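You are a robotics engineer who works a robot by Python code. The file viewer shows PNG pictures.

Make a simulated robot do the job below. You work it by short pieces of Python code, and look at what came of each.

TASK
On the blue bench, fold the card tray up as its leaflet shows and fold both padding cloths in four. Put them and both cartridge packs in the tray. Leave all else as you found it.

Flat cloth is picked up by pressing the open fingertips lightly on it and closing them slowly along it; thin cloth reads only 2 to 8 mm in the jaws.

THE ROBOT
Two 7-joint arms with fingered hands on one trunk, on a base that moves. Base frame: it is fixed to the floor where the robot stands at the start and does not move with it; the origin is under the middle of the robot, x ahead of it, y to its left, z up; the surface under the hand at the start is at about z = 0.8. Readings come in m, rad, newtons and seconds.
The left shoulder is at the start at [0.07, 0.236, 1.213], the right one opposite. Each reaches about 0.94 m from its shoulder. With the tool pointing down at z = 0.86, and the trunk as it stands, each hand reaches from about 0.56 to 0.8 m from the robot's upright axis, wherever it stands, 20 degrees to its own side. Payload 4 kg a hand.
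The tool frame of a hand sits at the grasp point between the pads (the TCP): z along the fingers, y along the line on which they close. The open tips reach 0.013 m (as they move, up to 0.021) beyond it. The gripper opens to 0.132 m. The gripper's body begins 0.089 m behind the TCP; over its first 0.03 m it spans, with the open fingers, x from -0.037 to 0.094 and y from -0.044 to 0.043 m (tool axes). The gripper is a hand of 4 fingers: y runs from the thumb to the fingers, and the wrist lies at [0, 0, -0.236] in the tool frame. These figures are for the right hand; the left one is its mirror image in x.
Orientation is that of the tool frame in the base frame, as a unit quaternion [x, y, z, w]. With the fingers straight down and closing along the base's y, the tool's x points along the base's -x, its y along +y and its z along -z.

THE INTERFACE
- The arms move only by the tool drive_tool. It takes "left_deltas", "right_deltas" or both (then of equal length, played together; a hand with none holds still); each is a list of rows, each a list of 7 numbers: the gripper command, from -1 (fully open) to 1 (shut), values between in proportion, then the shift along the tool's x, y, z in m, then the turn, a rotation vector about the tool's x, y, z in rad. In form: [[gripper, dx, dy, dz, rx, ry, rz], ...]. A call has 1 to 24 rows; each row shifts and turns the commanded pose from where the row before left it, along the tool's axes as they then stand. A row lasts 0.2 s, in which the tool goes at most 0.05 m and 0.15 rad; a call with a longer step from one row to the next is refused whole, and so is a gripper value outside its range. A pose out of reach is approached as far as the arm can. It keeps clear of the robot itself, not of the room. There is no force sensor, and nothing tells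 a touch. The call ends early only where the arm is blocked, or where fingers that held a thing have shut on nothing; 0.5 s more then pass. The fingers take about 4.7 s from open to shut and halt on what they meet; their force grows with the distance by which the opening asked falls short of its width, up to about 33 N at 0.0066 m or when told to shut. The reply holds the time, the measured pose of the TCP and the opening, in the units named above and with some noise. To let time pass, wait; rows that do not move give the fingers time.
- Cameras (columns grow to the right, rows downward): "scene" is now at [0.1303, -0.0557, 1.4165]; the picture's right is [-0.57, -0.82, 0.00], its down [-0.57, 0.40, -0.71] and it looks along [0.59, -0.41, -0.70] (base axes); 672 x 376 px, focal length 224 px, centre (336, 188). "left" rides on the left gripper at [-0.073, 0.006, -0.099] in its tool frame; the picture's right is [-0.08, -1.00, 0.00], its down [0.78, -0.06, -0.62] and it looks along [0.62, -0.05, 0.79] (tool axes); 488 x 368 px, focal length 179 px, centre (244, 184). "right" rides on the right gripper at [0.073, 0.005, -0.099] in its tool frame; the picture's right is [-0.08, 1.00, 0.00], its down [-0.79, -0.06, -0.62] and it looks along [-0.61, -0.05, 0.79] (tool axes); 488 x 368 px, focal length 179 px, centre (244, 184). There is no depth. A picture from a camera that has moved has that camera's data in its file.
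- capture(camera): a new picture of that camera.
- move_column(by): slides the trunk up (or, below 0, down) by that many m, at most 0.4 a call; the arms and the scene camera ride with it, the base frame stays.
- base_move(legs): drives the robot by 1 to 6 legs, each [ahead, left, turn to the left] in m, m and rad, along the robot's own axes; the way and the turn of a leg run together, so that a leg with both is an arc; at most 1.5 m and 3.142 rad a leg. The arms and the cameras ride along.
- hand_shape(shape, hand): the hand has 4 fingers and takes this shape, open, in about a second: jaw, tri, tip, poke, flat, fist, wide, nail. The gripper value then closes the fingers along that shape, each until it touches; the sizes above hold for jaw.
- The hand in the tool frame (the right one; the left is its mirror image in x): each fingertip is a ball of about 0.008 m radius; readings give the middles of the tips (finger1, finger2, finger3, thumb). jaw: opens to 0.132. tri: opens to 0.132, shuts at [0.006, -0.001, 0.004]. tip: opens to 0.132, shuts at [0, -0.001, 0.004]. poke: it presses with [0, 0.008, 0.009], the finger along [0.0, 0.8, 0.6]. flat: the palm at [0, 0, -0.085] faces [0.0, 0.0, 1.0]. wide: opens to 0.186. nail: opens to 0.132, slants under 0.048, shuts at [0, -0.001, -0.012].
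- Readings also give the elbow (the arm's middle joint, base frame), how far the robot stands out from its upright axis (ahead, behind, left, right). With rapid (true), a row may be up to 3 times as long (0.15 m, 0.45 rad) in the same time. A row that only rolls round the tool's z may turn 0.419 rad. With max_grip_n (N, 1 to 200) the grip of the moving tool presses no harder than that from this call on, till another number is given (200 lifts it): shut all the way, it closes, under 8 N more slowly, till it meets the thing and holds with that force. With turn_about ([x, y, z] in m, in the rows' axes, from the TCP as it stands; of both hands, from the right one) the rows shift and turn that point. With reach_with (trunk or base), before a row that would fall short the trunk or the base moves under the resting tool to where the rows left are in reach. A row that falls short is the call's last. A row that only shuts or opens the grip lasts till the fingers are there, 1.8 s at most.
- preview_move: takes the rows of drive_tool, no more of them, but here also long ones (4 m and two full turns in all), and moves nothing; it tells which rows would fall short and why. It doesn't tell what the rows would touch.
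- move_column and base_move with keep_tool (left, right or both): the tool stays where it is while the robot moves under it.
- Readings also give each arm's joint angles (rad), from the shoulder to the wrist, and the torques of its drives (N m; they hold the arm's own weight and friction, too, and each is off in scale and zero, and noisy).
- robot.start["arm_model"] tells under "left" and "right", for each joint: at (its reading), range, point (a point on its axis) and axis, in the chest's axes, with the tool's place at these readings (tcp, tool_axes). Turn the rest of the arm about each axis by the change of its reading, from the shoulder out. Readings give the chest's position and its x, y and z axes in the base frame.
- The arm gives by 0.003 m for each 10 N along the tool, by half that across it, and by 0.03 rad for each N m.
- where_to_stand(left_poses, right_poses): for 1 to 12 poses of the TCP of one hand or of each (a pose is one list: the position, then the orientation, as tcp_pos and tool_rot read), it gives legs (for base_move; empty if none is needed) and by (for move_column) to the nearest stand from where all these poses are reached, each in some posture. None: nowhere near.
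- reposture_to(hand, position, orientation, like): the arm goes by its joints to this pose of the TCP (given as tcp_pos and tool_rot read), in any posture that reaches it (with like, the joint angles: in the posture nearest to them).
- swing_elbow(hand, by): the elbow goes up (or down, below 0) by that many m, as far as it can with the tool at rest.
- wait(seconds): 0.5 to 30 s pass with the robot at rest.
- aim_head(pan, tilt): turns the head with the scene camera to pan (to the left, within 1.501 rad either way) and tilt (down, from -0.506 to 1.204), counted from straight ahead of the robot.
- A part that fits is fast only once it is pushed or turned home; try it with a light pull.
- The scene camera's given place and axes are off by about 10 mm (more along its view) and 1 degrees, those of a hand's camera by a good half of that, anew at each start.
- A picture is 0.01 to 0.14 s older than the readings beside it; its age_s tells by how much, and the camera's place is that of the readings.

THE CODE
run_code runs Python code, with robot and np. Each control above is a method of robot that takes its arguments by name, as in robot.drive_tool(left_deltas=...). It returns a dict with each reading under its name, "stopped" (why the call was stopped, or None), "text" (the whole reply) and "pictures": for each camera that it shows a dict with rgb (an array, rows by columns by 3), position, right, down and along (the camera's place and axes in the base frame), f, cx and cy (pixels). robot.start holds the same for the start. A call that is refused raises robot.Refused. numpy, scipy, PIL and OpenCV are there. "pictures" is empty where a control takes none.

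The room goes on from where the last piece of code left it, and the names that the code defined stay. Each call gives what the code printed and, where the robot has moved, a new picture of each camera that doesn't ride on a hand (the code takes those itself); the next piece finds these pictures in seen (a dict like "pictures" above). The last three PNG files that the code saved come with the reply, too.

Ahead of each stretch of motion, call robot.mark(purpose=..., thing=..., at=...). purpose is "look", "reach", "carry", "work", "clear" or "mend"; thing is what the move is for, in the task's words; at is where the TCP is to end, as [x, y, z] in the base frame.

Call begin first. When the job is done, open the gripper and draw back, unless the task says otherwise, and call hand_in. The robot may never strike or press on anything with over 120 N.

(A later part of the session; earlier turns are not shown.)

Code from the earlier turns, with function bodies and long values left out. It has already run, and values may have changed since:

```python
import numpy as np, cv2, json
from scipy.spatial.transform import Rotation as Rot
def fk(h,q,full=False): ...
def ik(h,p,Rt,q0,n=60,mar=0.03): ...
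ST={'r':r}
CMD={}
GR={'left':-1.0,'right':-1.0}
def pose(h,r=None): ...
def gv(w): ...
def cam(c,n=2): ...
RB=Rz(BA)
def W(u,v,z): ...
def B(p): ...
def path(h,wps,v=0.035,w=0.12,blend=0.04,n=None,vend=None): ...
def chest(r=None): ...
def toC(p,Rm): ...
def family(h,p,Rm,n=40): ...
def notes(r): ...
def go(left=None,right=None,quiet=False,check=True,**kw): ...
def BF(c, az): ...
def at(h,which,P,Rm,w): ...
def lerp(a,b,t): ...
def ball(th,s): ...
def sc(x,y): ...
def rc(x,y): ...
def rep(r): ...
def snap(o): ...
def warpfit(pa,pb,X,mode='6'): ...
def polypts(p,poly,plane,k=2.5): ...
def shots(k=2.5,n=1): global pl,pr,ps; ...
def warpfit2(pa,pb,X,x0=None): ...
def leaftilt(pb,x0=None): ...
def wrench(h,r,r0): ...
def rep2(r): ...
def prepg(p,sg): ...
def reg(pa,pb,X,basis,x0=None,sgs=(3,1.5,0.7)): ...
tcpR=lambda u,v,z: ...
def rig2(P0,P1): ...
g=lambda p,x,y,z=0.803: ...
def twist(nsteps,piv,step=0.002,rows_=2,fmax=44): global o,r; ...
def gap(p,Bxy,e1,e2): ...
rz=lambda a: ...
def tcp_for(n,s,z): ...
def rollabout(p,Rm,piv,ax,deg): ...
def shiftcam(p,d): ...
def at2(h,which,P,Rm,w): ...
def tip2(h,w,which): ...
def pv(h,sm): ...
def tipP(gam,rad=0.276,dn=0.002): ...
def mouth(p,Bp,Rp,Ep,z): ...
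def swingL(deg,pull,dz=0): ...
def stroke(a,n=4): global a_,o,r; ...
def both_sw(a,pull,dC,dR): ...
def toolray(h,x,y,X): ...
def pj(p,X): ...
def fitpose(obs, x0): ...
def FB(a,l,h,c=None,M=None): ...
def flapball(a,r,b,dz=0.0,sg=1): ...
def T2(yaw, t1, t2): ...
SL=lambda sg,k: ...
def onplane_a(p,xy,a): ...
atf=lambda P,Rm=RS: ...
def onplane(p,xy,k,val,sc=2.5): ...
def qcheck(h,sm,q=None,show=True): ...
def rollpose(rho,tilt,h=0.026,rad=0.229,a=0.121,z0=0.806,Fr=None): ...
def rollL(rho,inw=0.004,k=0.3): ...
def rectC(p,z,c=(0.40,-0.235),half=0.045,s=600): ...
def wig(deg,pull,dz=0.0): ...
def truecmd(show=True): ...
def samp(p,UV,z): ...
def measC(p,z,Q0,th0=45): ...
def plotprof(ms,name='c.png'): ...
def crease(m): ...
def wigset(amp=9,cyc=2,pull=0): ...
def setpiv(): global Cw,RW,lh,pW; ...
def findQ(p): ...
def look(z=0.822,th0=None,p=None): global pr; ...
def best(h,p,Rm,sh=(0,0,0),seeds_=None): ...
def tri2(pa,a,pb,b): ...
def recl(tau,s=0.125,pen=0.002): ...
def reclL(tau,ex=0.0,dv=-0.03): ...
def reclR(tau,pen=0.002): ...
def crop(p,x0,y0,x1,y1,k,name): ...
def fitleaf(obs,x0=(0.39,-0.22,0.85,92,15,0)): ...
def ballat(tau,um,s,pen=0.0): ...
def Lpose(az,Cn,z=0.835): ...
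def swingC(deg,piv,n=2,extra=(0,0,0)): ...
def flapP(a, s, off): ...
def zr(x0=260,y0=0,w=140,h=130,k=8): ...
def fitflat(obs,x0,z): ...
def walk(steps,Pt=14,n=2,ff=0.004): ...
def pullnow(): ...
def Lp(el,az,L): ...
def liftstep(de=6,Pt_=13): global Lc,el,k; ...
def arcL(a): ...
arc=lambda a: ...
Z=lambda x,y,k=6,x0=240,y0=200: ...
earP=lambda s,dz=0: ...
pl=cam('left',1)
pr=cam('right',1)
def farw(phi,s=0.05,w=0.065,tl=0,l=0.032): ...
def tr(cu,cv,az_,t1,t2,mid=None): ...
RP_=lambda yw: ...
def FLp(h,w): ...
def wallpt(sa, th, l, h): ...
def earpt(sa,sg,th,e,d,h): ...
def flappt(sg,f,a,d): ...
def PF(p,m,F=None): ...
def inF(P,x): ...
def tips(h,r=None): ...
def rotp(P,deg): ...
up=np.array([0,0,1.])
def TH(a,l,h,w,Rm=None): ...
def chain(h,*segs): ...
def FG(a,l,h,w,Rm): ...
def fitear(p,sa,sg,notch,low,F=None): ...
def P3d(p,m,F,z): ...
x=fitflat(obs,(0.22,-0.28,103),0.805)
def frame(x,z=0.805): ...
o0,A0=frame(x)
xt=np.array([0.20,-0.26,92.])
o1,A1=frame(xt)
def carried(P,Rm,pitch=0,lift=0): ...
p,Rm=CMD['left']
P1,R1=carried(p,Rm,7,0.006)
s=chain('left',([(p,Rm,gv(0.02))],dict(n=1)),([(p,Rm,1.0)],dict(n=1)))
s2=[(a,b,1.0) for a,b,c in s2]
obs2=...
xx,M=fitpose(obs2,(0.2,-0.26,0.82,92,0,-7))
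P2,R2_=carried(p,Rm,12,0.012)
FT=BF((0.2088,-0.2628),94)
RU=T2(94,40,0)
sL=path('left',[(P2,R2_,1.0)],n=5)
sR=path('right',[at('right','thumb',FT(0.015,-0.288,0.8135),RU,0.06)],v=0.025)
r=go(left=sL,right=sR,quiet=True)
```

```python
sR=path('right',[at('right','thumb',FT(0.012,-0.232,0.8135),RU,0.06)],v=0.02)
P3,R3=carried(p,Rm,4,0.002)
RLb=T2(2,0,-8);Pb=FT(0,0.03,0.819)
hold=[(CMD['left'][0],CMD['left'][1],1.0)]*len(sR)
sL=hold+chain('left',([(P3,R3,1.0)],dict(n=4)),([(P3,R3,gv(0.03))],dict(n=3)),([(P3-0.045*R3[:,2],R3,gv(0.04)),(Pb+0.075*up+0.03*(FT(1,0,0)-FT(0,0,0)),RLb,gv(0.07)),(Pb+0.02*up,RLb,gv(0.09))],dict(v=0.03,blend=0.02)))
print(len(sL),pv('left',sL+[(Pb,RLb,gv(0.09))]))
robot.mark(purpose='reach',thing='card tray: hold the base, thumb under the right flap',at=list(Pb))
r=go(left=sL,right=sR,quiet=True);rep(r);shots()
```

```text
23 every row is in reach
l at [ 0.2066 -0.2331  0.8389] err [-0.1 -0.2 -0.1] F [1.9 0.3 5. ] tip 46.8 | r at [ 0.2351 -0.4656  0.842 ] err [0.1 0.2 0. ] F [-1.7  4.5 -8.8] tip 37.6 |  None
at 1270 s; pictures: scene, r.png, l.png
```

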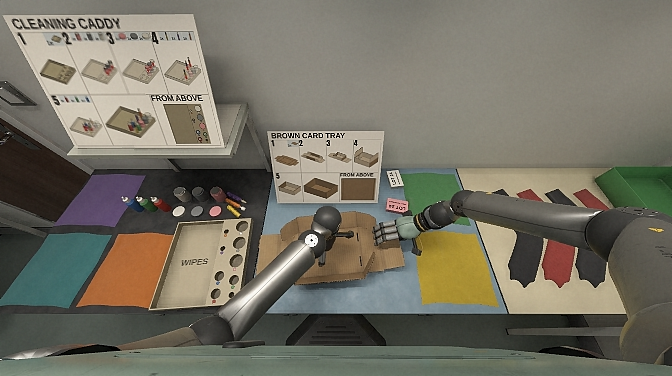

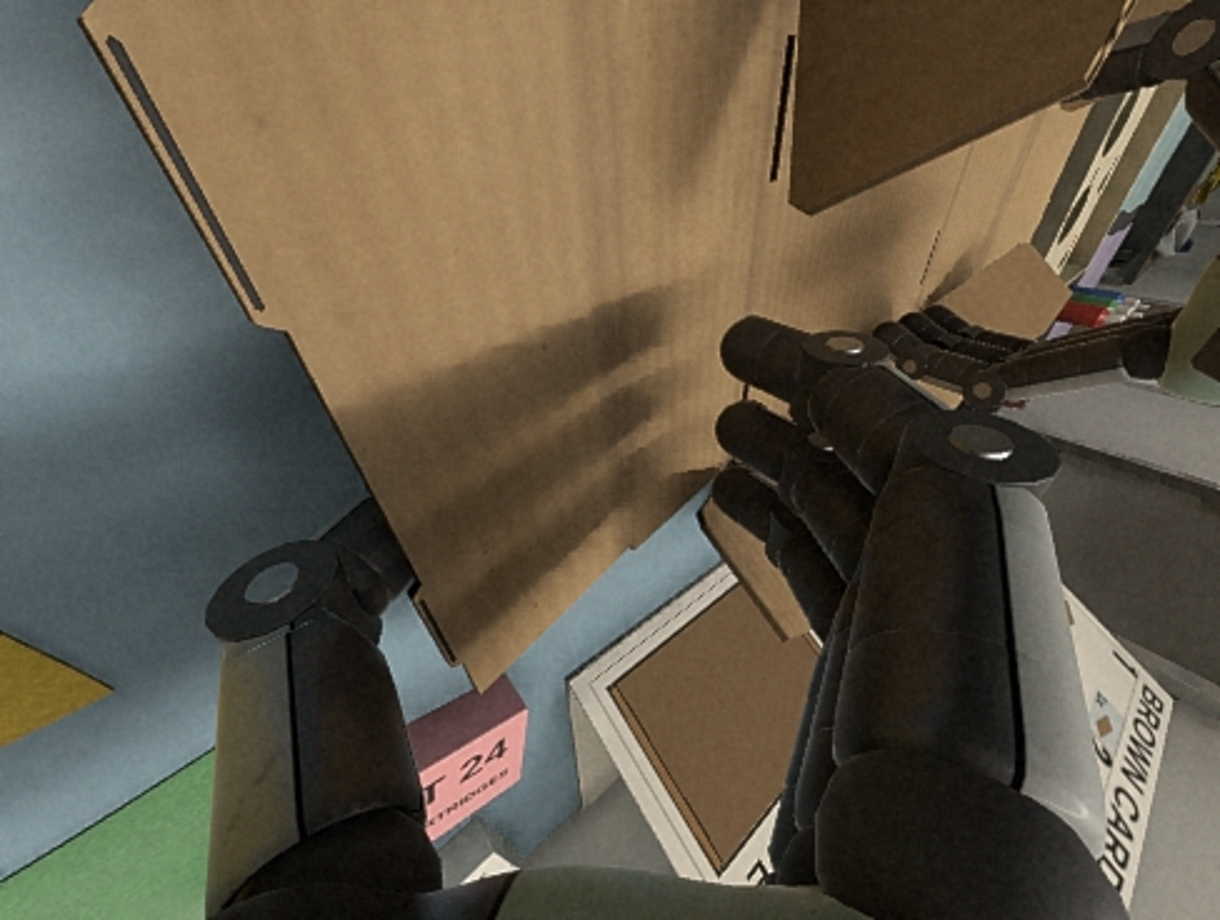

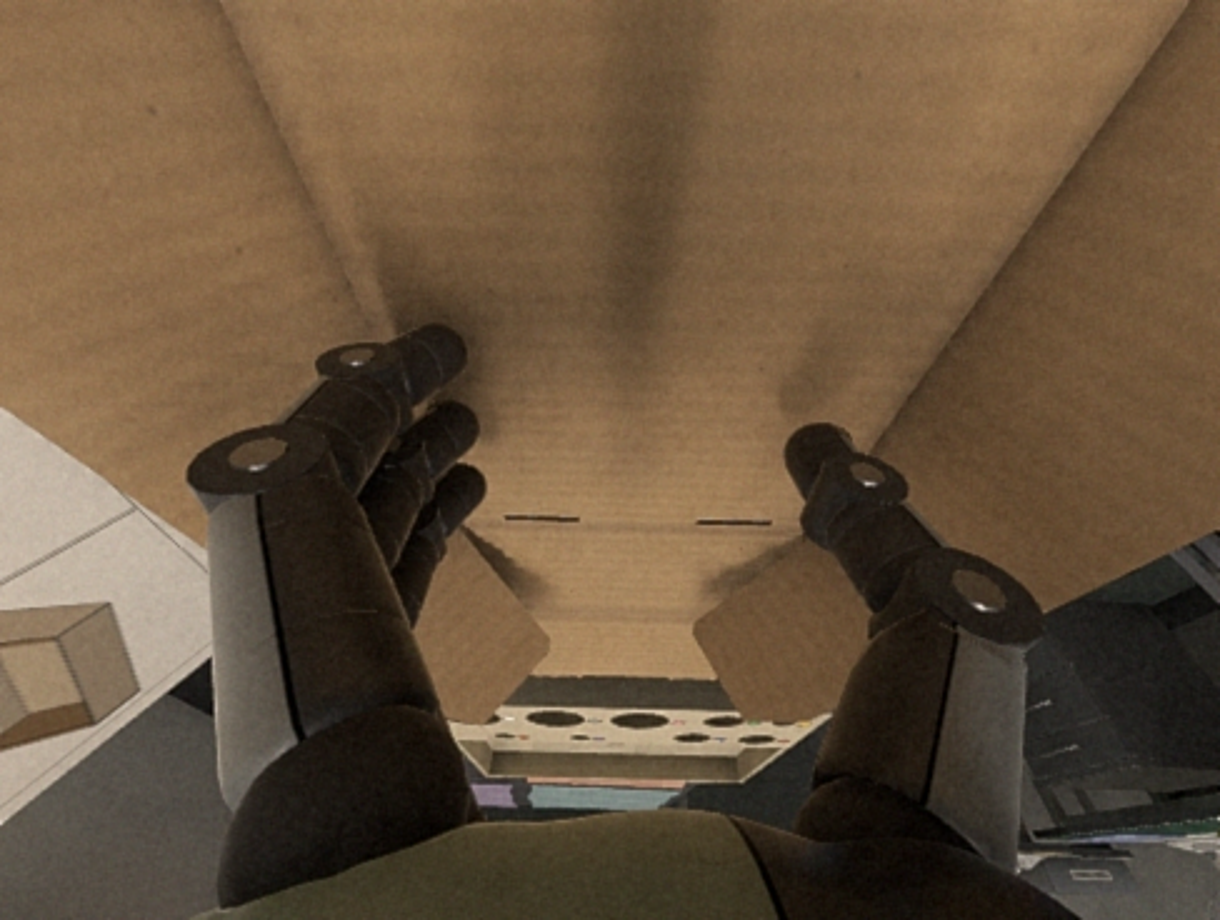

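```python
r=go(left=path('left',[(Pb-0.009*up,RLb,gv(0.09))],n=5),quiet=True);rep(r);shots();print(np.round([B(t) for t in tips('left')],4))
```

```text
l at [ 0.2087 -0.2333  0.8191] err [ 2.  -0.4  9.1] F [ 1.2  3.3 24.7] tip 45.9 | r at [ 0.2341 -0.4655  0.842 ] err [-0.9  0.3  0. ] F [-1.6  3.5 -8.6] tip 37.6 |  None
[[ 0.2615 -0.2534  0.813 ]
 [ 0.2614 -0.2307  0.8146]
 [ 0.2594 -0.2078  0.8174]
 [ 0.1545 -0.2343  0.814 ]]
at 1271 s; pictures: scene, r.png, l.png
```

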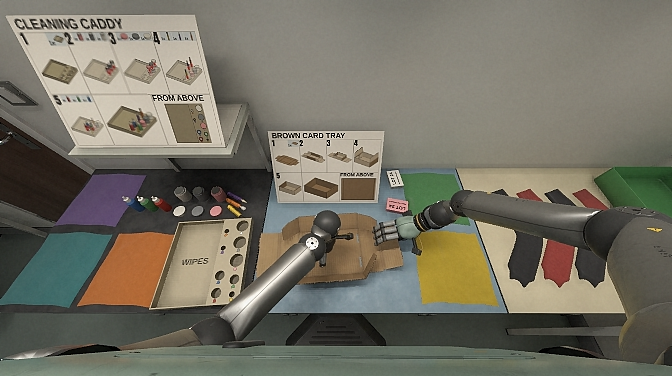

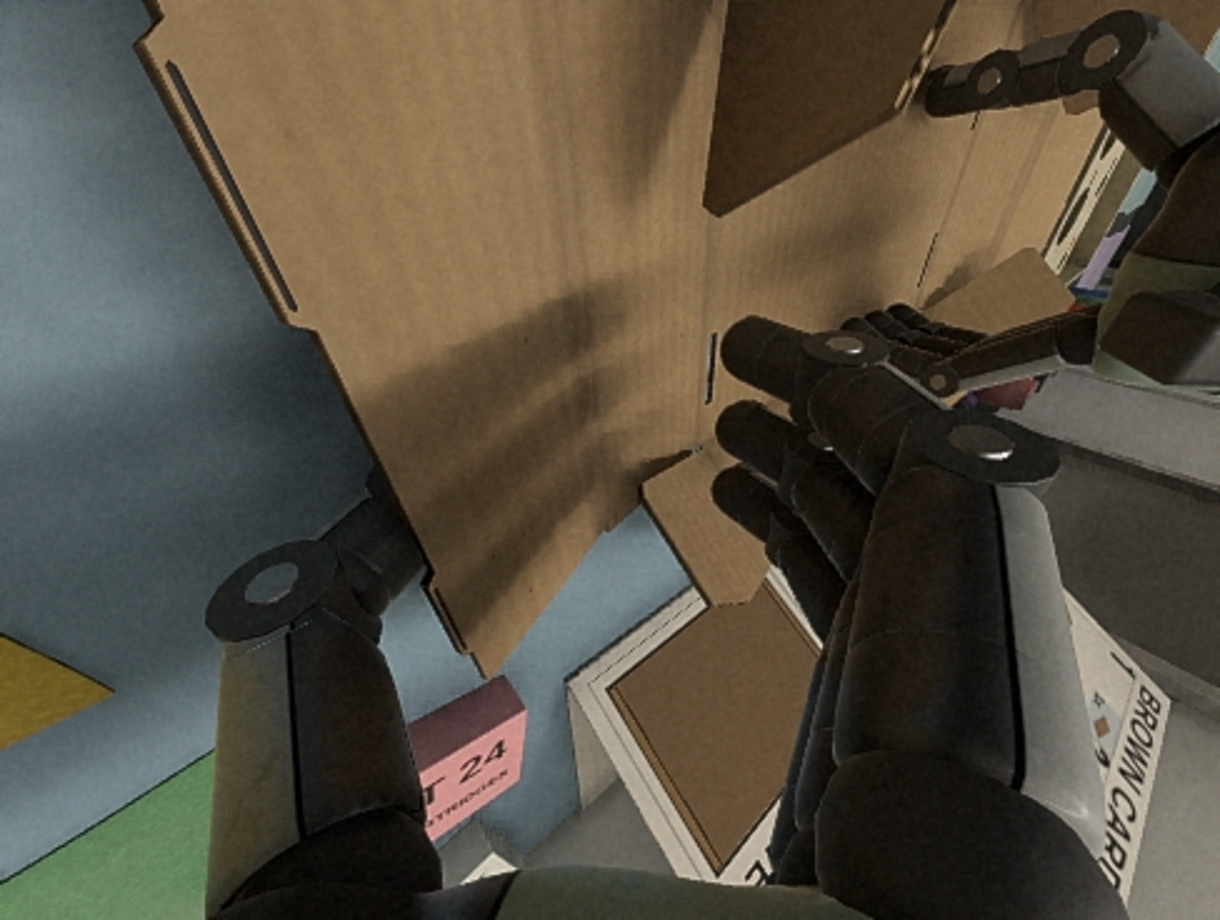

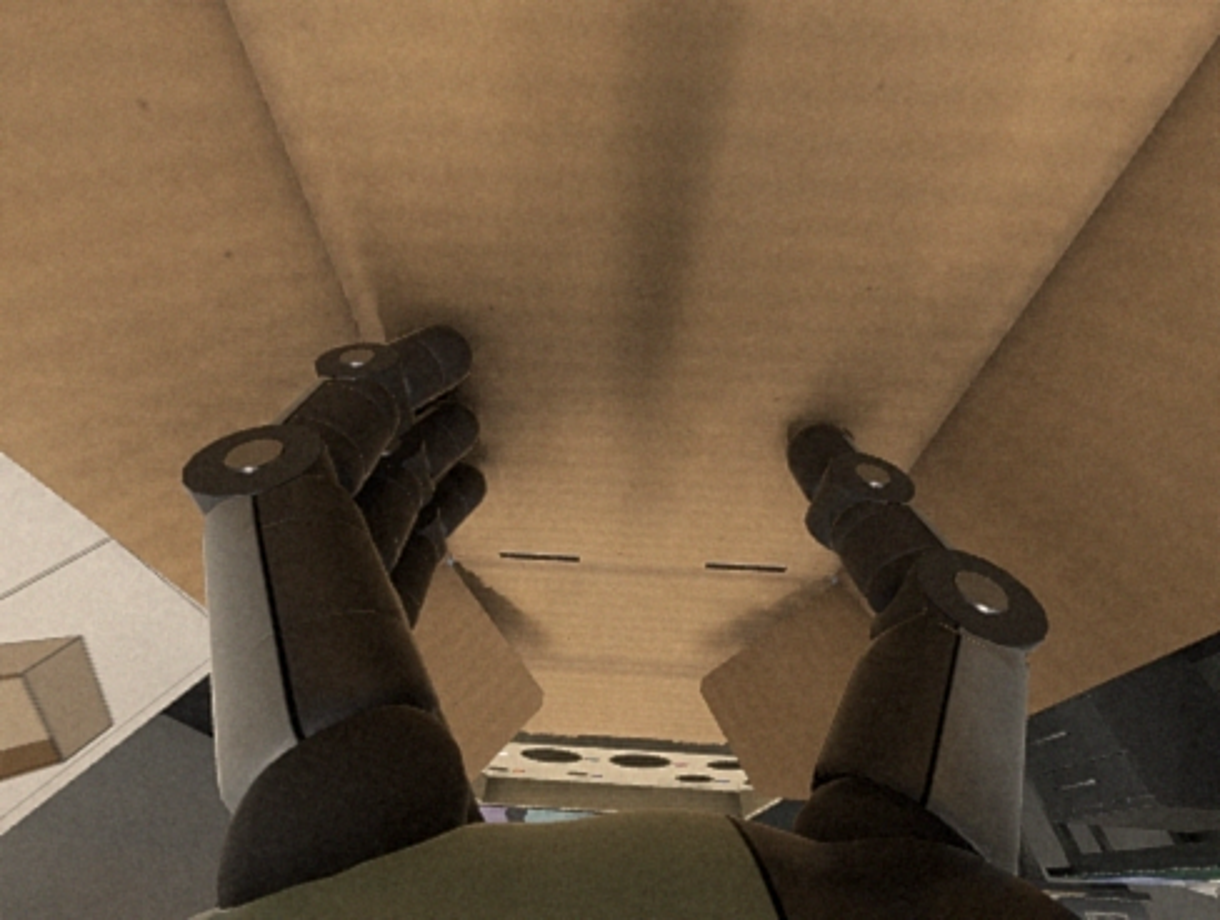

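```python
obs=[(pl,2.5,(500,554),SL(1,0)),(pl,2.5,(579,559),SL(1,1)),(pl,2.5,(706,565),SL(1,2)),(pl,2.5,(786,569),SL(1,3))]
x=fitflat(obs,(0.21,-0.26,93),0.805)
obs2=[(pr,2.5,(709,403),SL(-1,0)),(pr,2.5,(714,334),SL(-1,1)),(pr,2.5,(936,233),SL(1,1)),(pr,2.5,(920,286),SL(1,0)),(pr,2.5,(974,128),SL(1,2))]
x2=fitflat(obs2,(0.21,-0.26,93),0.8015)
print([inF(t,x2).tolist() for t in tips('right')])
F2=BF(x2[:2],x2[2])
for f in (5,10,15): print(f,P3d(pr,flappt(-1,f,0.081,0.146),F2,0.8015),P3d(pr,flappt(-1,f,0.0875,0.07),F2,0.8015))
```

```text
flat [ 0.204  -0.2667 94.7571] rms 0.61
flat [ 0.2059 -0.2653 93.3403] rms 1.29
[[-0.0072, -0.1692, 0.0561], [0.0165, -0.1696, 0.0569], [0.0389, -0.1694, 0.0568], [0.0166, -0.2301, 0.0069]]
5 [442. 638.] [604. 527.]
10 [462. 662.] [614. 534.]
15 [487. 685.] [625. 540.]
at 1271 s; pictures: none, as the robot has not moved
```

```python
F_=BF((0.205,-0.266),94);az=94;ZH=0.8015-0.0015
def RFl(f,w,rho=0.118,a=0.016):
    t=np.radians(f);l=-0.114-rho*np.cos(t)-0.0105*np.sin(t);z=ZH+rho*np.sin(t)-0.0105*np.cos(t)
    return at('right','thumb',F_(a,l,z),T2(94,40-22*(f-12)/93,0),w)
wps=[RFl(f,0.06-0.035*(f-12)/93) for f in (22,32,42,52)]
robot.mark(purpose='work',thing='card tray: raise the right flap',at=list(RFl(105,0.025)[0]))
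r=go(right=path('right',wps,v=0.015,blend=0.01),quiet=True);rep(r);shots()
```

```text
l at [ 0.2077 -0.234   0.8196] err [ 1.  -1.1  9.6] F [-0.7  3.1 24.8] tip 46.0 | r at [ 0.2321 -0.434   0.9066] err [-0.7 -0.1  0.4] F [ -2.    3.1 -11.8] tip 16.0 |  None
at 1273 s; pictures: scene, r.png, l.png
```

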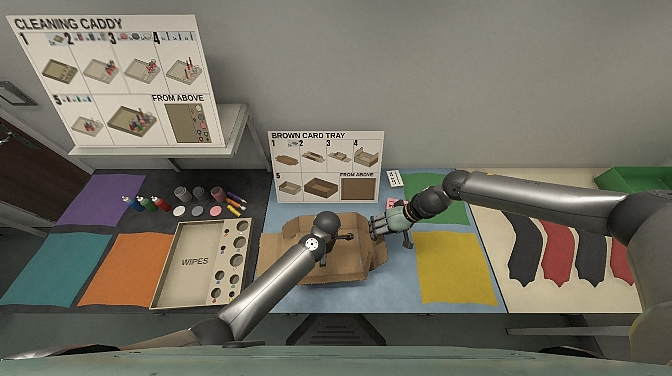

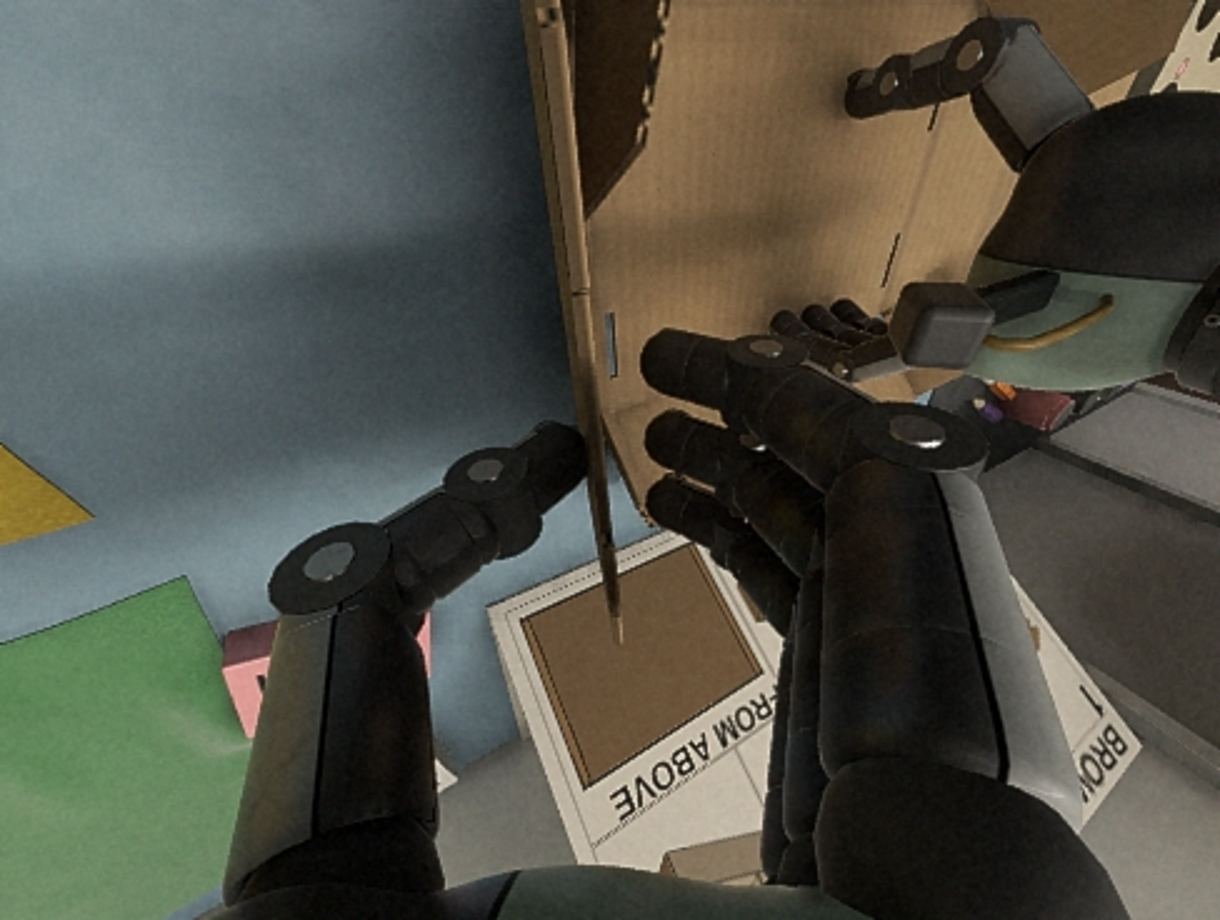

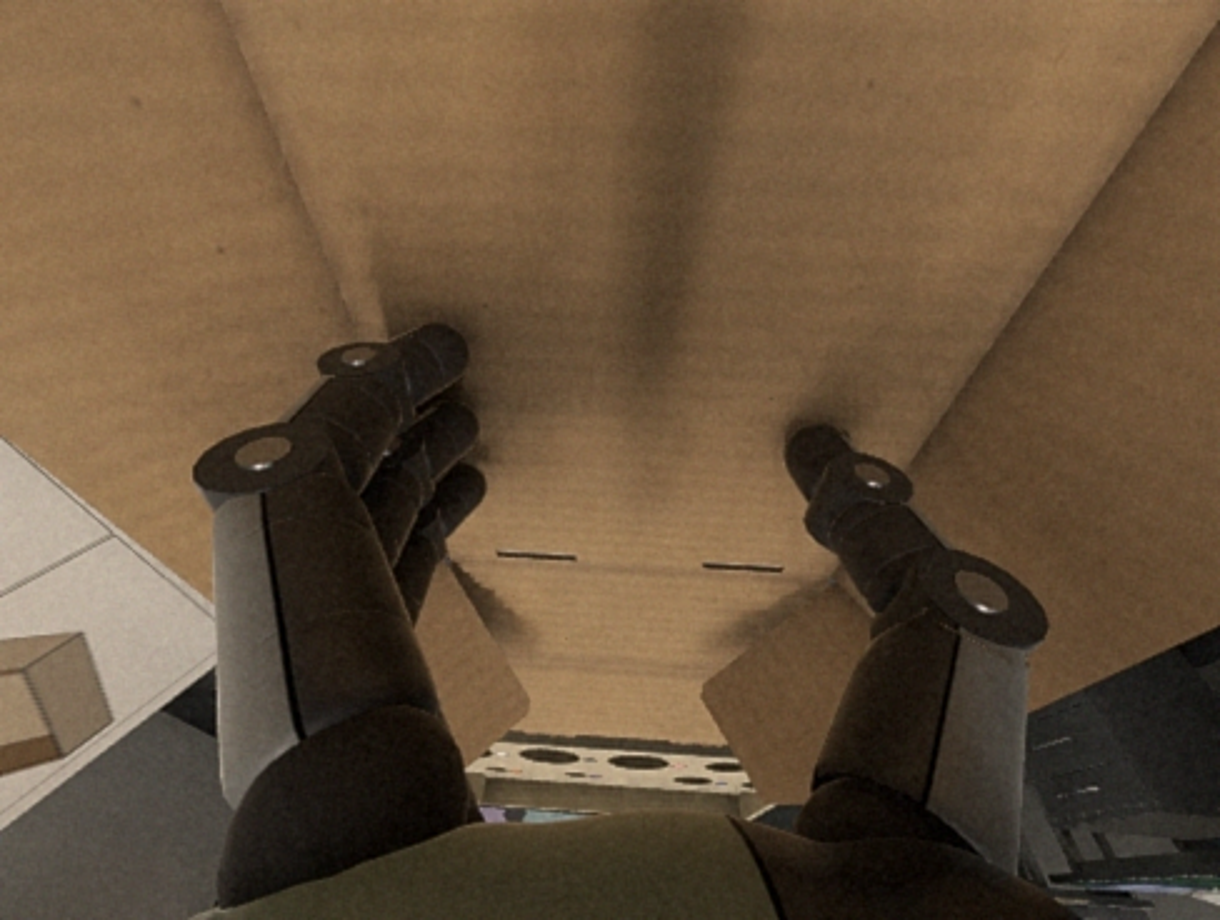

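```python
wps=[RFl(f,0.06-0.035*(f-12)/93,rho=0.118-0.018*(f-52)/53) for f in (62,72,82,92,100,106)]
s=path('right',wps,v=0.018,blend=0.01);print(pv('right',s))
try: r=go(right=s,quiet=True)
except RuntimeError as e: print(e)
r=ST['r'];rep(r);shots()
```

```text
every row is in reach
l at [ 0.2075 -0.2259  0.817 ] err [0.8 7.  7. ] F [ 2.9 19.4 19.9] tip 60.6 | r at [ 0.2279 -0.3529  0.9217] err [  1.6 -11.1  12.5] F [ -5.1 -26.7  19.1] tip 20.6 |  None
at 1277 s; pictures: scene, r.png, l.png
```

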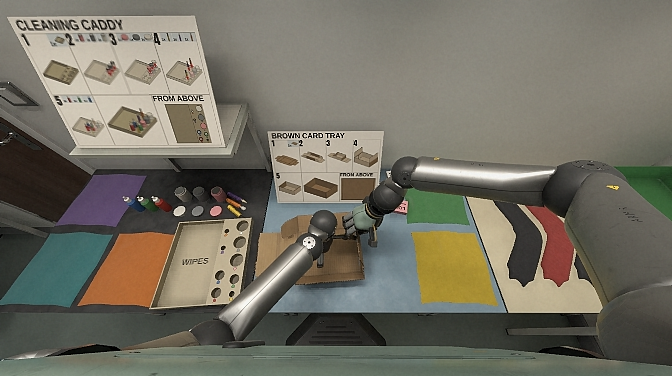

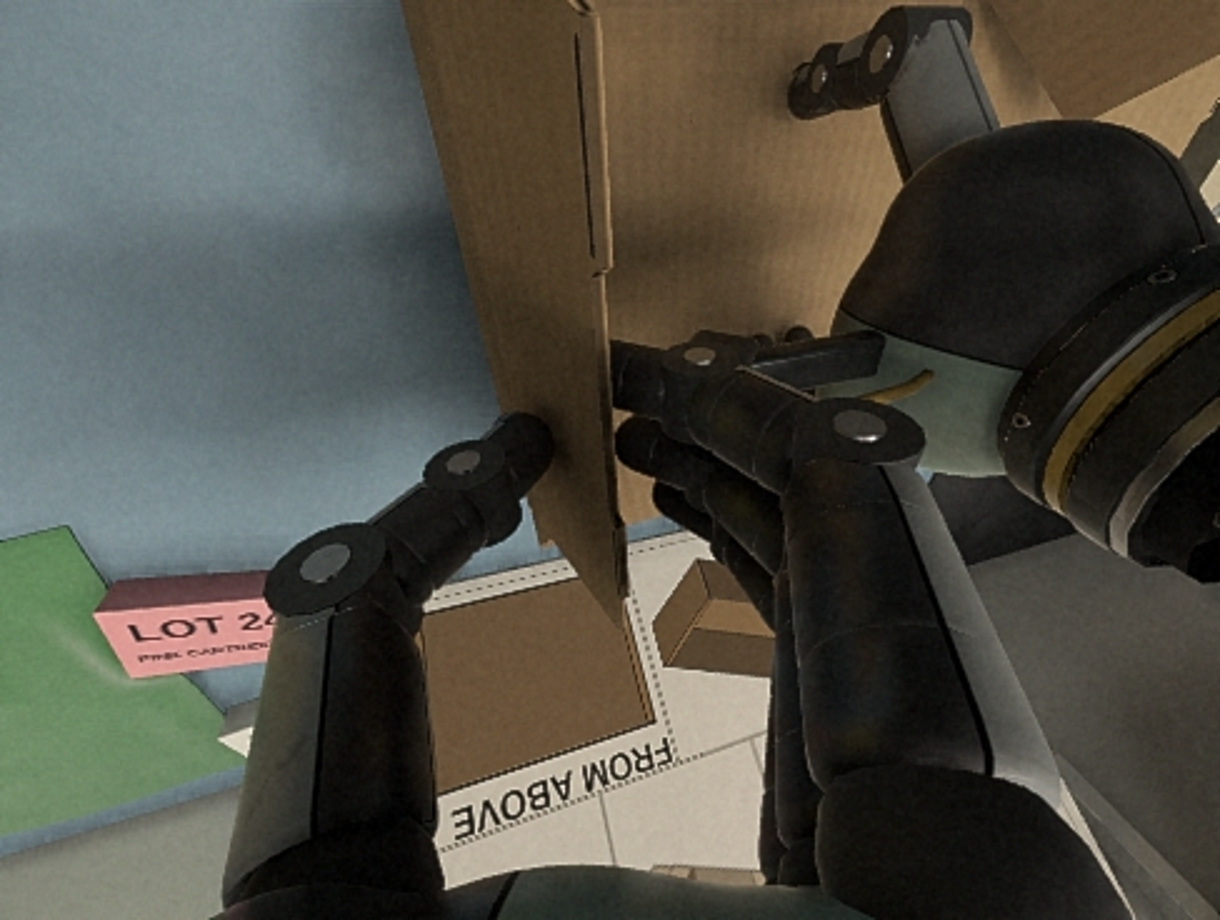

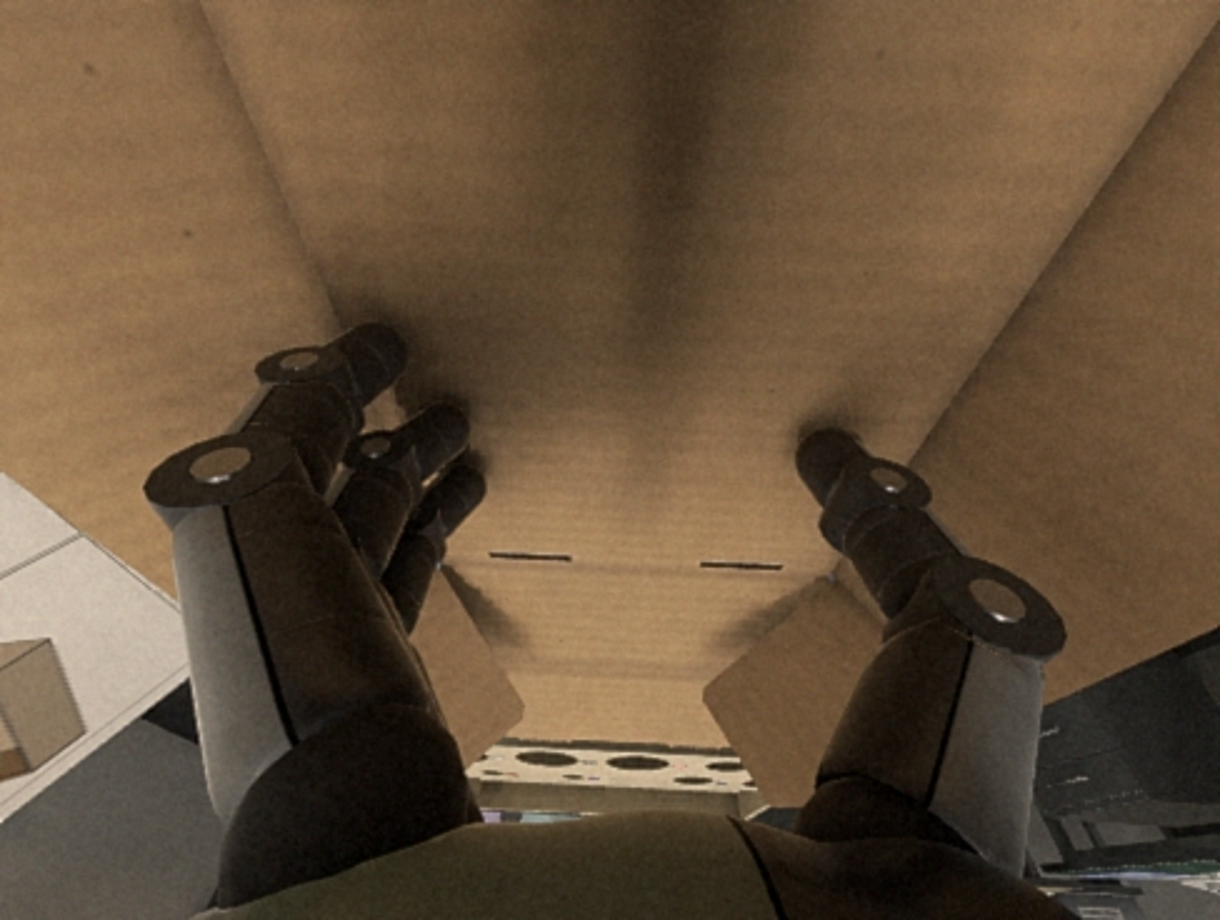

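```python
r=go(right=path('right',[RFl(88,0.028,rho=0.112)],n=3),quiet=True);rep(r);shots();ps=cam('scene',2);crop(ps,230,170,430,310,6,'s.png')
```

```text
l at [ 0.2101 -0.2251  0.8192] err [3.4 7.8 9.2] F [ 2.4  0.2 12.3] tip 46.7 | r at [ 0.2328 -0.3871  0.935 ] err [  4.3 -14.3  10.9] F [-2.3  1.4 -9.7] tip 31.2 |  None
at 1281 s; pictures: scene, r.png, l.png, s.png
```

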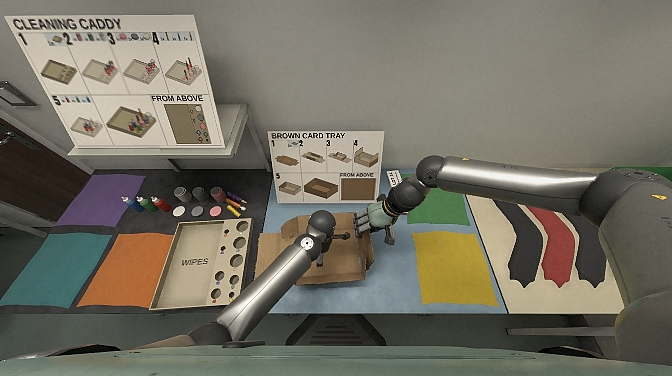

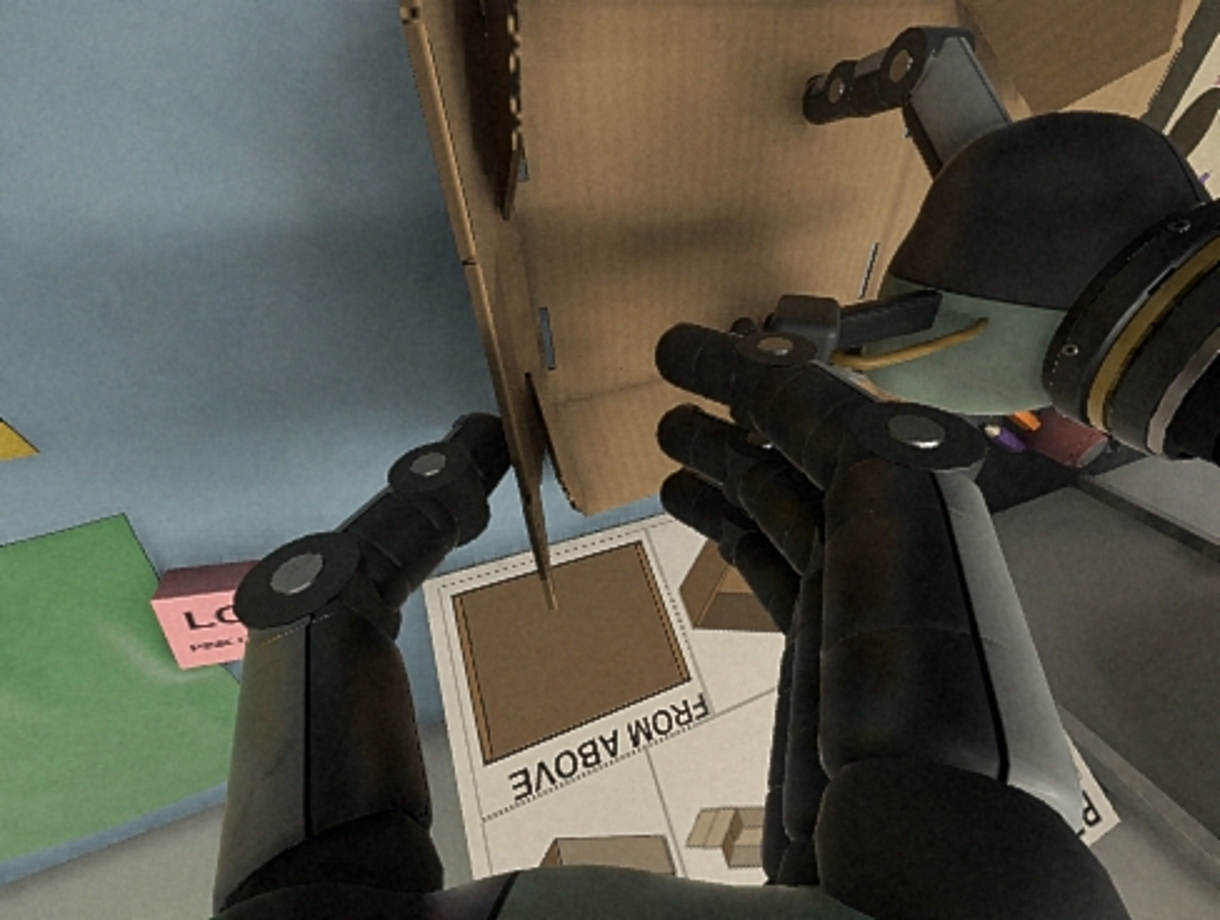

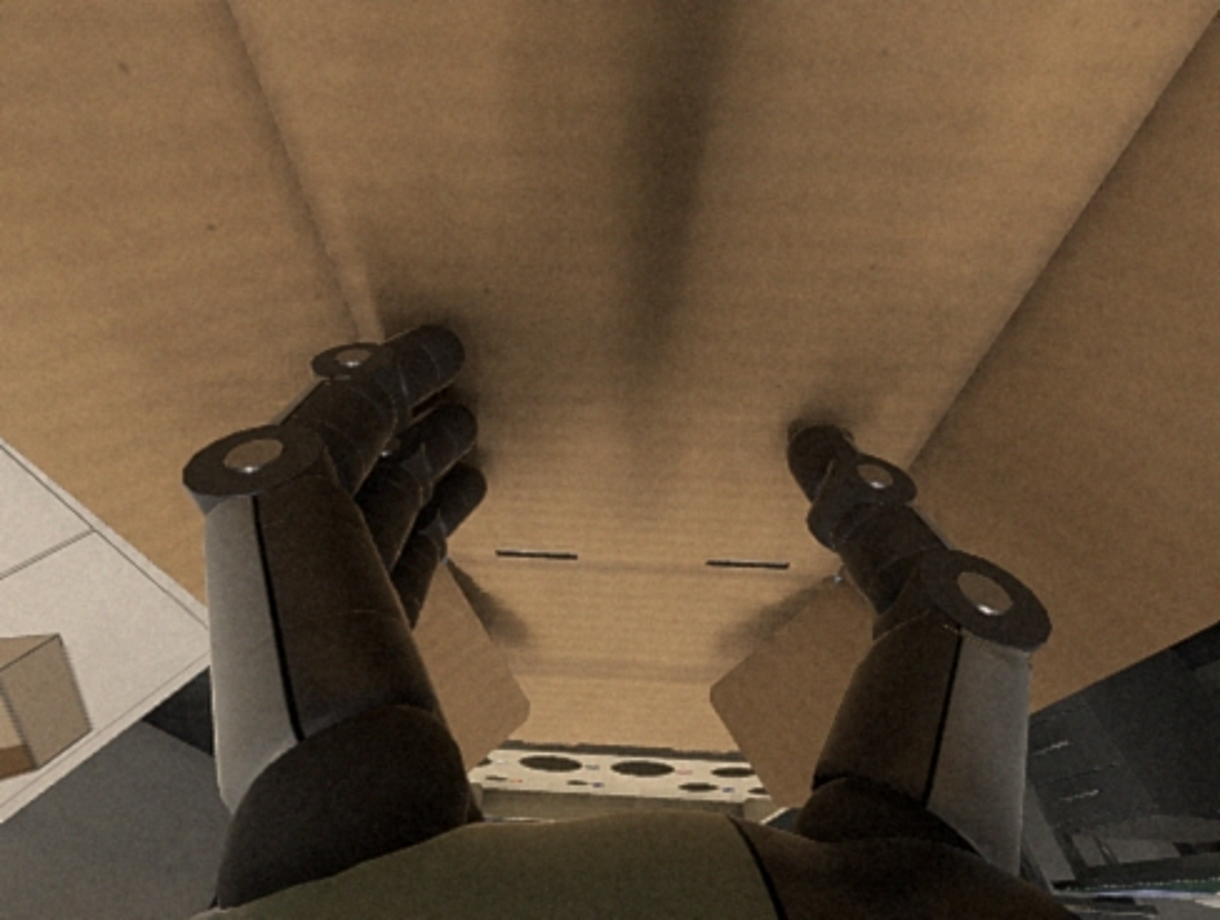

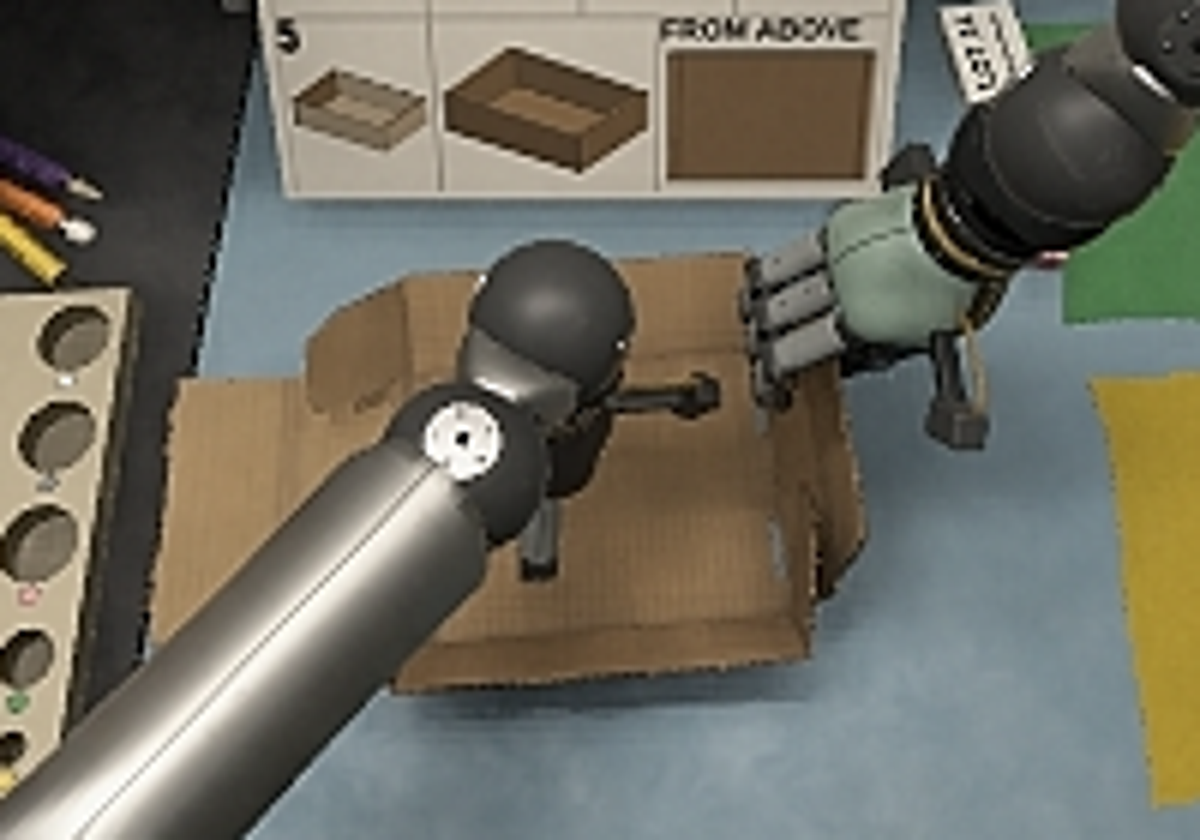

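```python
tc=truecmd();print(notes(r),r['right_gripper_width'],r['left_gripper_width'])
obs=[(pl,2.5,(497,552),SL(1,0)),(pl,2.5,(577,556),SL(1,1)),(pl,2.5,(708,562),SL(1,2)),(pl,2.5,(789,566),SL(1,3))]
x=fitflat(obs,(0.21,-0.26,93),0.805);F_=BF(x[:2],x[2]);az=x[2]
for f in (0,5,10,15,20): print(f,P3d(pl,flappt(1,f,0.0,0.146),F_,0.805), np.round((pj(ps,F_(*(np.array(flappt(1,f,0.081,0.146))+[0,0,0.805])))-[230,170])*6))
print(np.round(B(tri2(ps,np.array([180,379])/6+[230,170],pl,np.array([512,739])/2.5)),3) if False else '')
```

```text
left true cmd [ 0.2091 -0.2247  0.816 ] my cmd [ 0.2067 -0.2329  0.81  ] meas [ 0.2101 -0.2251  0.8192]
right true cmd [ 0.2333 -0.3845  0.9373] my cmd [ 0.2285 -0.3727  0.9241] meas [ 0.2328 -0.3871  0.935 ]
["right joints allow a turn about the tool's z of: [2.269, -4.014]"] 0.0361 0.0897
flat [ 0.2056 -0.263  94.8085] rms 0.74
0 [628. 692.] [187. 394.]
5 [627. 713.] [183. 386.]
10 [627. 735.] [179. 379.]
15 [627. 758.] [178. 371.]
20 [626. 782.] [179. 363.]

at 1281 s; pictures: scene
```

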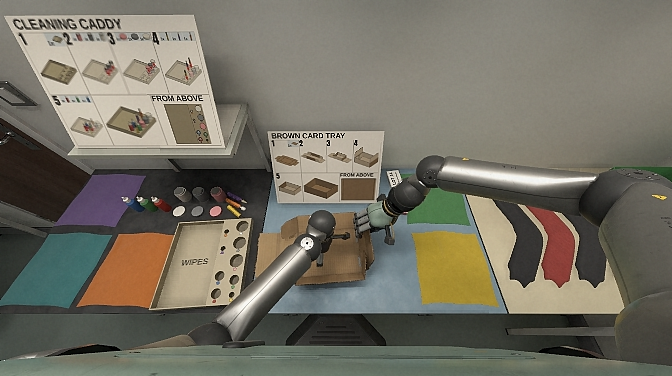

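```python
for h in ('left','right'): CMD[h]=(tc[h],pose(h)[1])
GR['right']=gv(0.036)
ZH=0.80
def RFl(f,w,rho=0.125,a=0.016,tilt=20):
    t=np.radians(f);l=-0.114-rho*np.cos(t)-0.0105*np.sin(t);z=ZH+rho*np.sin(t)-0.0105*np.cos(t)
    return at('right','thumb',F_(a,l,z),T2(94,tilt,0),w)
Rr=T2(92,0.7,0);Pc=F_(0,-0.015,0.8125)
e=RFl(58,0.05,rho=0.135)
sR=path('right',[e,(e[0]+0.06*up,T2(93,12,0),gv(0.06)),(Pc+0.15*up,Rr,gv(0.09)),(Pc+0.007*up,Rr,gv(0.10))],v=0.03,blend=0.03)
RLU=T2(-90,40,0)
p,Rm=CMD['left']
sL=[(p,Rm,GR['left'])]*2+path('left',[(p+0.11*up,T2(-5,0,-4),gv(0.08)),(W(0.2,-0.12,0.95),T2(-50,15,0),gv(0.07)),at('left','thumb',W(0.20,-0.035,0.90),RLU,0.06)],v=0.04,w=0.13,blend=0.03)
print(len(sR),len(sL),pv('left',sL),pv('right',sR))
for i in range(0,max(len(sR),len(sL)),2): print(i,np.round(B(sL[min(i,len(sL)-1)][0]),3),np.round(B(sR[min(i,len(sR)-1)][0]),3))
```

```text
17 20 left hand would fall short: row 17, 18, 19, 20 (row 17: the arm would meet the robot's body; short by 0.004 m and 0.052 rad; another posture of the arm reaches the last pose; with reach_with the robot looks for a place from which the rows are in reach) right hand would fall short: row 9, 10, 11 (row 9: the arm would meet the other arm; short by 0.012 m and 0.017 rad; the last pose is in reach with the trunk moved by -0.3 m; with reach_with the robot looks for a place from which the rows are in reach)
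0 [ 0.209 -0.225  0.816] [ 0.234 -0.392  0.935]
2 [ 0.209 -0.225  0.835] [ 0.235 -0.421  0.927]
4 [ 0.209 -0.225  0.91 ] [ 0.235 -0.424  0.976]
6 [ 0.207 -0.201  0.931] [ 0.227 -0.38   0.978]
8 [ 0.204 -0.171  0.938] [ 0.217 -0.329  0.97 ]
10 [ 0.202 -0.14   0.945] [ 0.207 -0.281  0.959]
12 [ 0.2   -0.114  0.948] [ 0.207 -0.278  0.905]
14 [ 0.2   -0.097  0.941] [ 0.207 -0.278  0.849]
16 [ 0.2   -0.08   0.935] [ 0.207 -0.278  0.82 ]
18 [ 0.2   -0.066  0.93 ] [ 0.207 -0.278  0.82 ]
at 1281 s; pictures: scene
```

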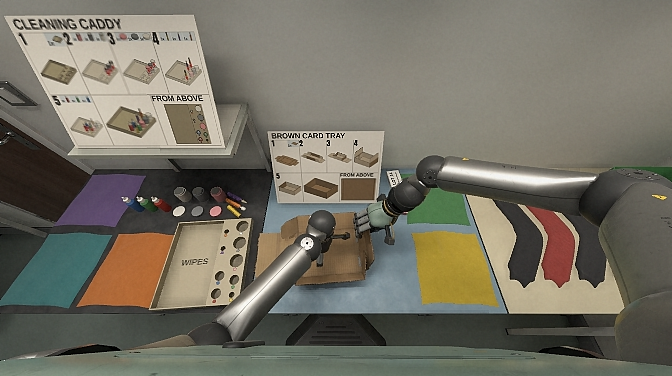

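```python
tgt=at('left','thumb',W(0.20,-0.035,0.90),RLU,0.06)
print(family('left',tgt[0],tgt[1]))
print(ST['r']['left_joint angles'],[j['range'] for j in robot.start['arm_model']['left']['joints']] if 'joints' in robot.start['arm_model']['left'] else robot.start['arm_model']['left'].keys())
```

```text
   [ 0.07  0.72 -0.2   1.6  -1.44 -0.16  0.08] m 0.03 elbow B [-0.08  0.17  1.19]
   [ 0.15  0.88 -0.45  1.64 -1.24 -0.01  0.16] m 0.23 elbow B [-0.07  0.21  1.23]
   [ 0.27  1.   -0.71  1.67 -1.06  0.09  0.24] m 0.40 elbow B [-0.05  0.23  1.27]
   [ 0.46  1.08 -1.01  1.7  -0.9   0.17  0.32] m 0.57 elbow B [-0.03  0.25  1.3 ]
   [ 0.97  1.14 -1.73  1.74 -0.57  0.28  0.48] m 0.78 elbow B [0.01 0.25 1.36]
   [ 1.19  1.11 -2.04  1.75 -0.43  0.31  0.56] m 0.53 elbow B [0.03 0.25 1.38]
   [ 1.45 -0.01  2.47  1.61  1.37 -0.11  1.46] m 0.09 elbow B [ 0.21 -0.03  1.39]
   [ 1.4   1.05 -2.35  1.76 -0.25  0.33  0.65] m 0.22 elbow B [0.06 0.24 1.4 ]
[array([ 0.0733,  0.7177, -0.1954,  1.598 , -1.4361, -0.1585,  0.0842]), array([ 0.0738,  0.7178, -0.1959,  1.5969, -1.4361, -0.1581,  0.0836]), array([ 0.074 ,  0.7178, -0.1961,  1.5968, -1.4361, -0.1579,  0.0836]), array([ 0.0741,  0.7183, -0.1967,  1.5969, -1.4355, -0.1575,  0.0838]), array([ 0.1013,  0.7988, -0.3129,  1.6192, -1.3391, -0.0837,  0.1191]), array([ 0.1472,  0.8788, -0.4462,  1.64  , -1.2372, -0.0125,  0.1603]), array([ 0.1968,  0.9369, -0.5603,  1.6555, -1.157 ,  0.038 ,  0.1953]), array([ 0.2171,  0.956 , -0.6021,  1.6607, -1.1292,  0.0543,  0.2078]), array([ 0.2442,  0.9783, -0.6551,  1.6667, -1.0951,  0.0737,  0.2233]), array([ 0.2521,  0.984 , -0.6697,  1.668 , -1.0862,  0.0789,  0.2275]), array([ 0.2732,  0.9992, -0.7089,  1.6726, -1.0618,  0.0916,  0.2389]), array([ 0.3382,  1.0367, -0.8211,  1.6831, -0.9966,  0.125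 ,  0.2697]), array([ 0.4071,  1.0671, -0.9319,  1.6925, -0.9365,  0.1529,  0.2989]), array([ 0.4569,  1.0844, -1.0085,  1.6981, -0.8974,  0.17  ,  0.3181]), array([ 0.4936,  1.0953, -1.0633,  1.7019, -0.8703,  0.1812,  0.3315]), array([ 0.9725,  1.1407, -1.7322,  1.7364, -0.57  ,  0.277 ,  0.4846]), array([ 1.0102,  1.138 , -1.784 ,  1.7379, -0.5468,  0.283 ,  0.4966]), array([ 1.1179,  1.126 , -1.9338,  1.7435, -0.4769,  0.2979,  0.533 ]), array([ 1.1906,  1.1133, -2.0369,  1.7475, -0.426 ,  0.3072,  0.5596]), array([ 1.4486, -0.0101,  2.4732,  1.612 ,  1.3726, -0.1083,  1.4605]), array([ 1.4787,  0.0294,  2.5306,  1.6247,  1.3148, -0.0657,  1.4379]), array([ 1.3975,  1.0465, -2.3506,  1.7568, -0.2462,  0.3315,  0.6539]), array([ 1.4644,  1.0092, -2.4643,  1.759 , -0.1678,  0.3382,  0.6952]), array([ 1.469 ,  1.0061, -2.4725,  1.7591, -0.1618,  0.3386,  0.6984])]
[0.047, 0.075, -0.672, 1.506, 0.197, -1.543, 0.515] dict_keys(['at', 'range', 'point', 'axis', 'slides', 'tcp', 'tool_axes'])
at 1281 s; pictures: none, as the robot has not moved
```

```python
p,Rm=CMD['left'];mid=(p+0.125*up+W(0,0.02,0)-W(0,0,0),T2(-8,0,-4))
q0,e0=ik('left',*toC(*mid),np.array(ST['r']['left_joint angles']))
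tgt=at('left','thumb',W(0.20,-0.035,0.93),RLU,0.06)
q1,e1=ik('left',*toC(tgt[0],tgt[1]),np.array([0.6,1.12,-1.2,1.7,-0.8,0.2,0.36]));print(np.round(q0,2),np.round(q1,2),e0,e1)
c,Mc=chest()
for t in np.linspace(0,1,7):
    o=fk('left',q0+(q1-q0)*t);print(np.round(B(c+Mc@o[0]),3),np.round(RB.T@Mc@o[1][:,2],2))
```

```text
[ 0.03  0.1  -0.57  1.87  0.11 -1.87  0.32] [ 0.61  1.17 -1.18  1.79 -0.83  0.21  0.42] 3.056754496666462e-05 6.919785283763292e-06
[ 0.209 -0.205  0.941] [ 0.01  0.07 -1.  ]
[ 0.298 -0.193  0.947] [ 0.37  0.06 -0.93]
[ 0.348 -0.198  0.958] [ 0.58 -0.09 -0.81]
[ 0.355 -0.2    0.958] [ 0.6  -0.29 -0.75]
[ 0.325 -0.179  0.948] [ 0.46 -0.47 -0.75]
[ 0.269 -0.13   0.942] [ 0.24 -0.58 -0.78]
[ 0.2   -0.063  0.958] [ 0.   -0.64 -0.77]
at 1281 s; pictures: none, as the robot has not moved
```

```python
tgt=at('left','thumb',W(0.20,-0.035,0.90),RLU,0.06)
for name,wp in {'a':[(p+0.11*up,T2(-25,0,-4),gv(0.08)),(W(0.22,-0.17,0.95),T2(-90,0,0),gv(0.07)),tgt],
 'b':[(p+0.11*up,T2(-25,0,-4),gv(0.08)),(W(0.26,-0.15,0.95),T2(-90,10,-15),gv(0.07)),tgt],
 'c':[(p+0.11*up,T2(-10,5,-4),gv(0.08)),(W(0.27,-0.15,0.95),T2(-50,25,-15),gv(0.07)),tgt],
 'd':[(p+0.11*up,T2(-10,5,-4),gv(0.08)),(W(0.25,-0.13,0.95),T2(-90,25,-25),gv(0.07)),tgt]}.items():
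    s=path('left',wp,v=0.04,w=0.13,blend=0.03);print(name,len(s),pv('left',s))
```

```text
a 20 left hand would fall short: row 18, 19, 20 (row 18: the arm would meet the robot's body; short by 0.02 m and 0.122 rad; another posture of the arm reaches the last pose; with reach_with the robot looks for a place from which the rows are in reach)
b 20 left hand would fall short: row 18, 19, 20 (row 18: the arm would meet the robot's body; short by 0.01 m and 0.052 rad; another posture of the arm reaches the last pose; with reach_with the robot looks for a place from which the rows are in reach)
c 18 every row is in reach
d 20 every row is in reach
at 1281 s; pictures: scene
```

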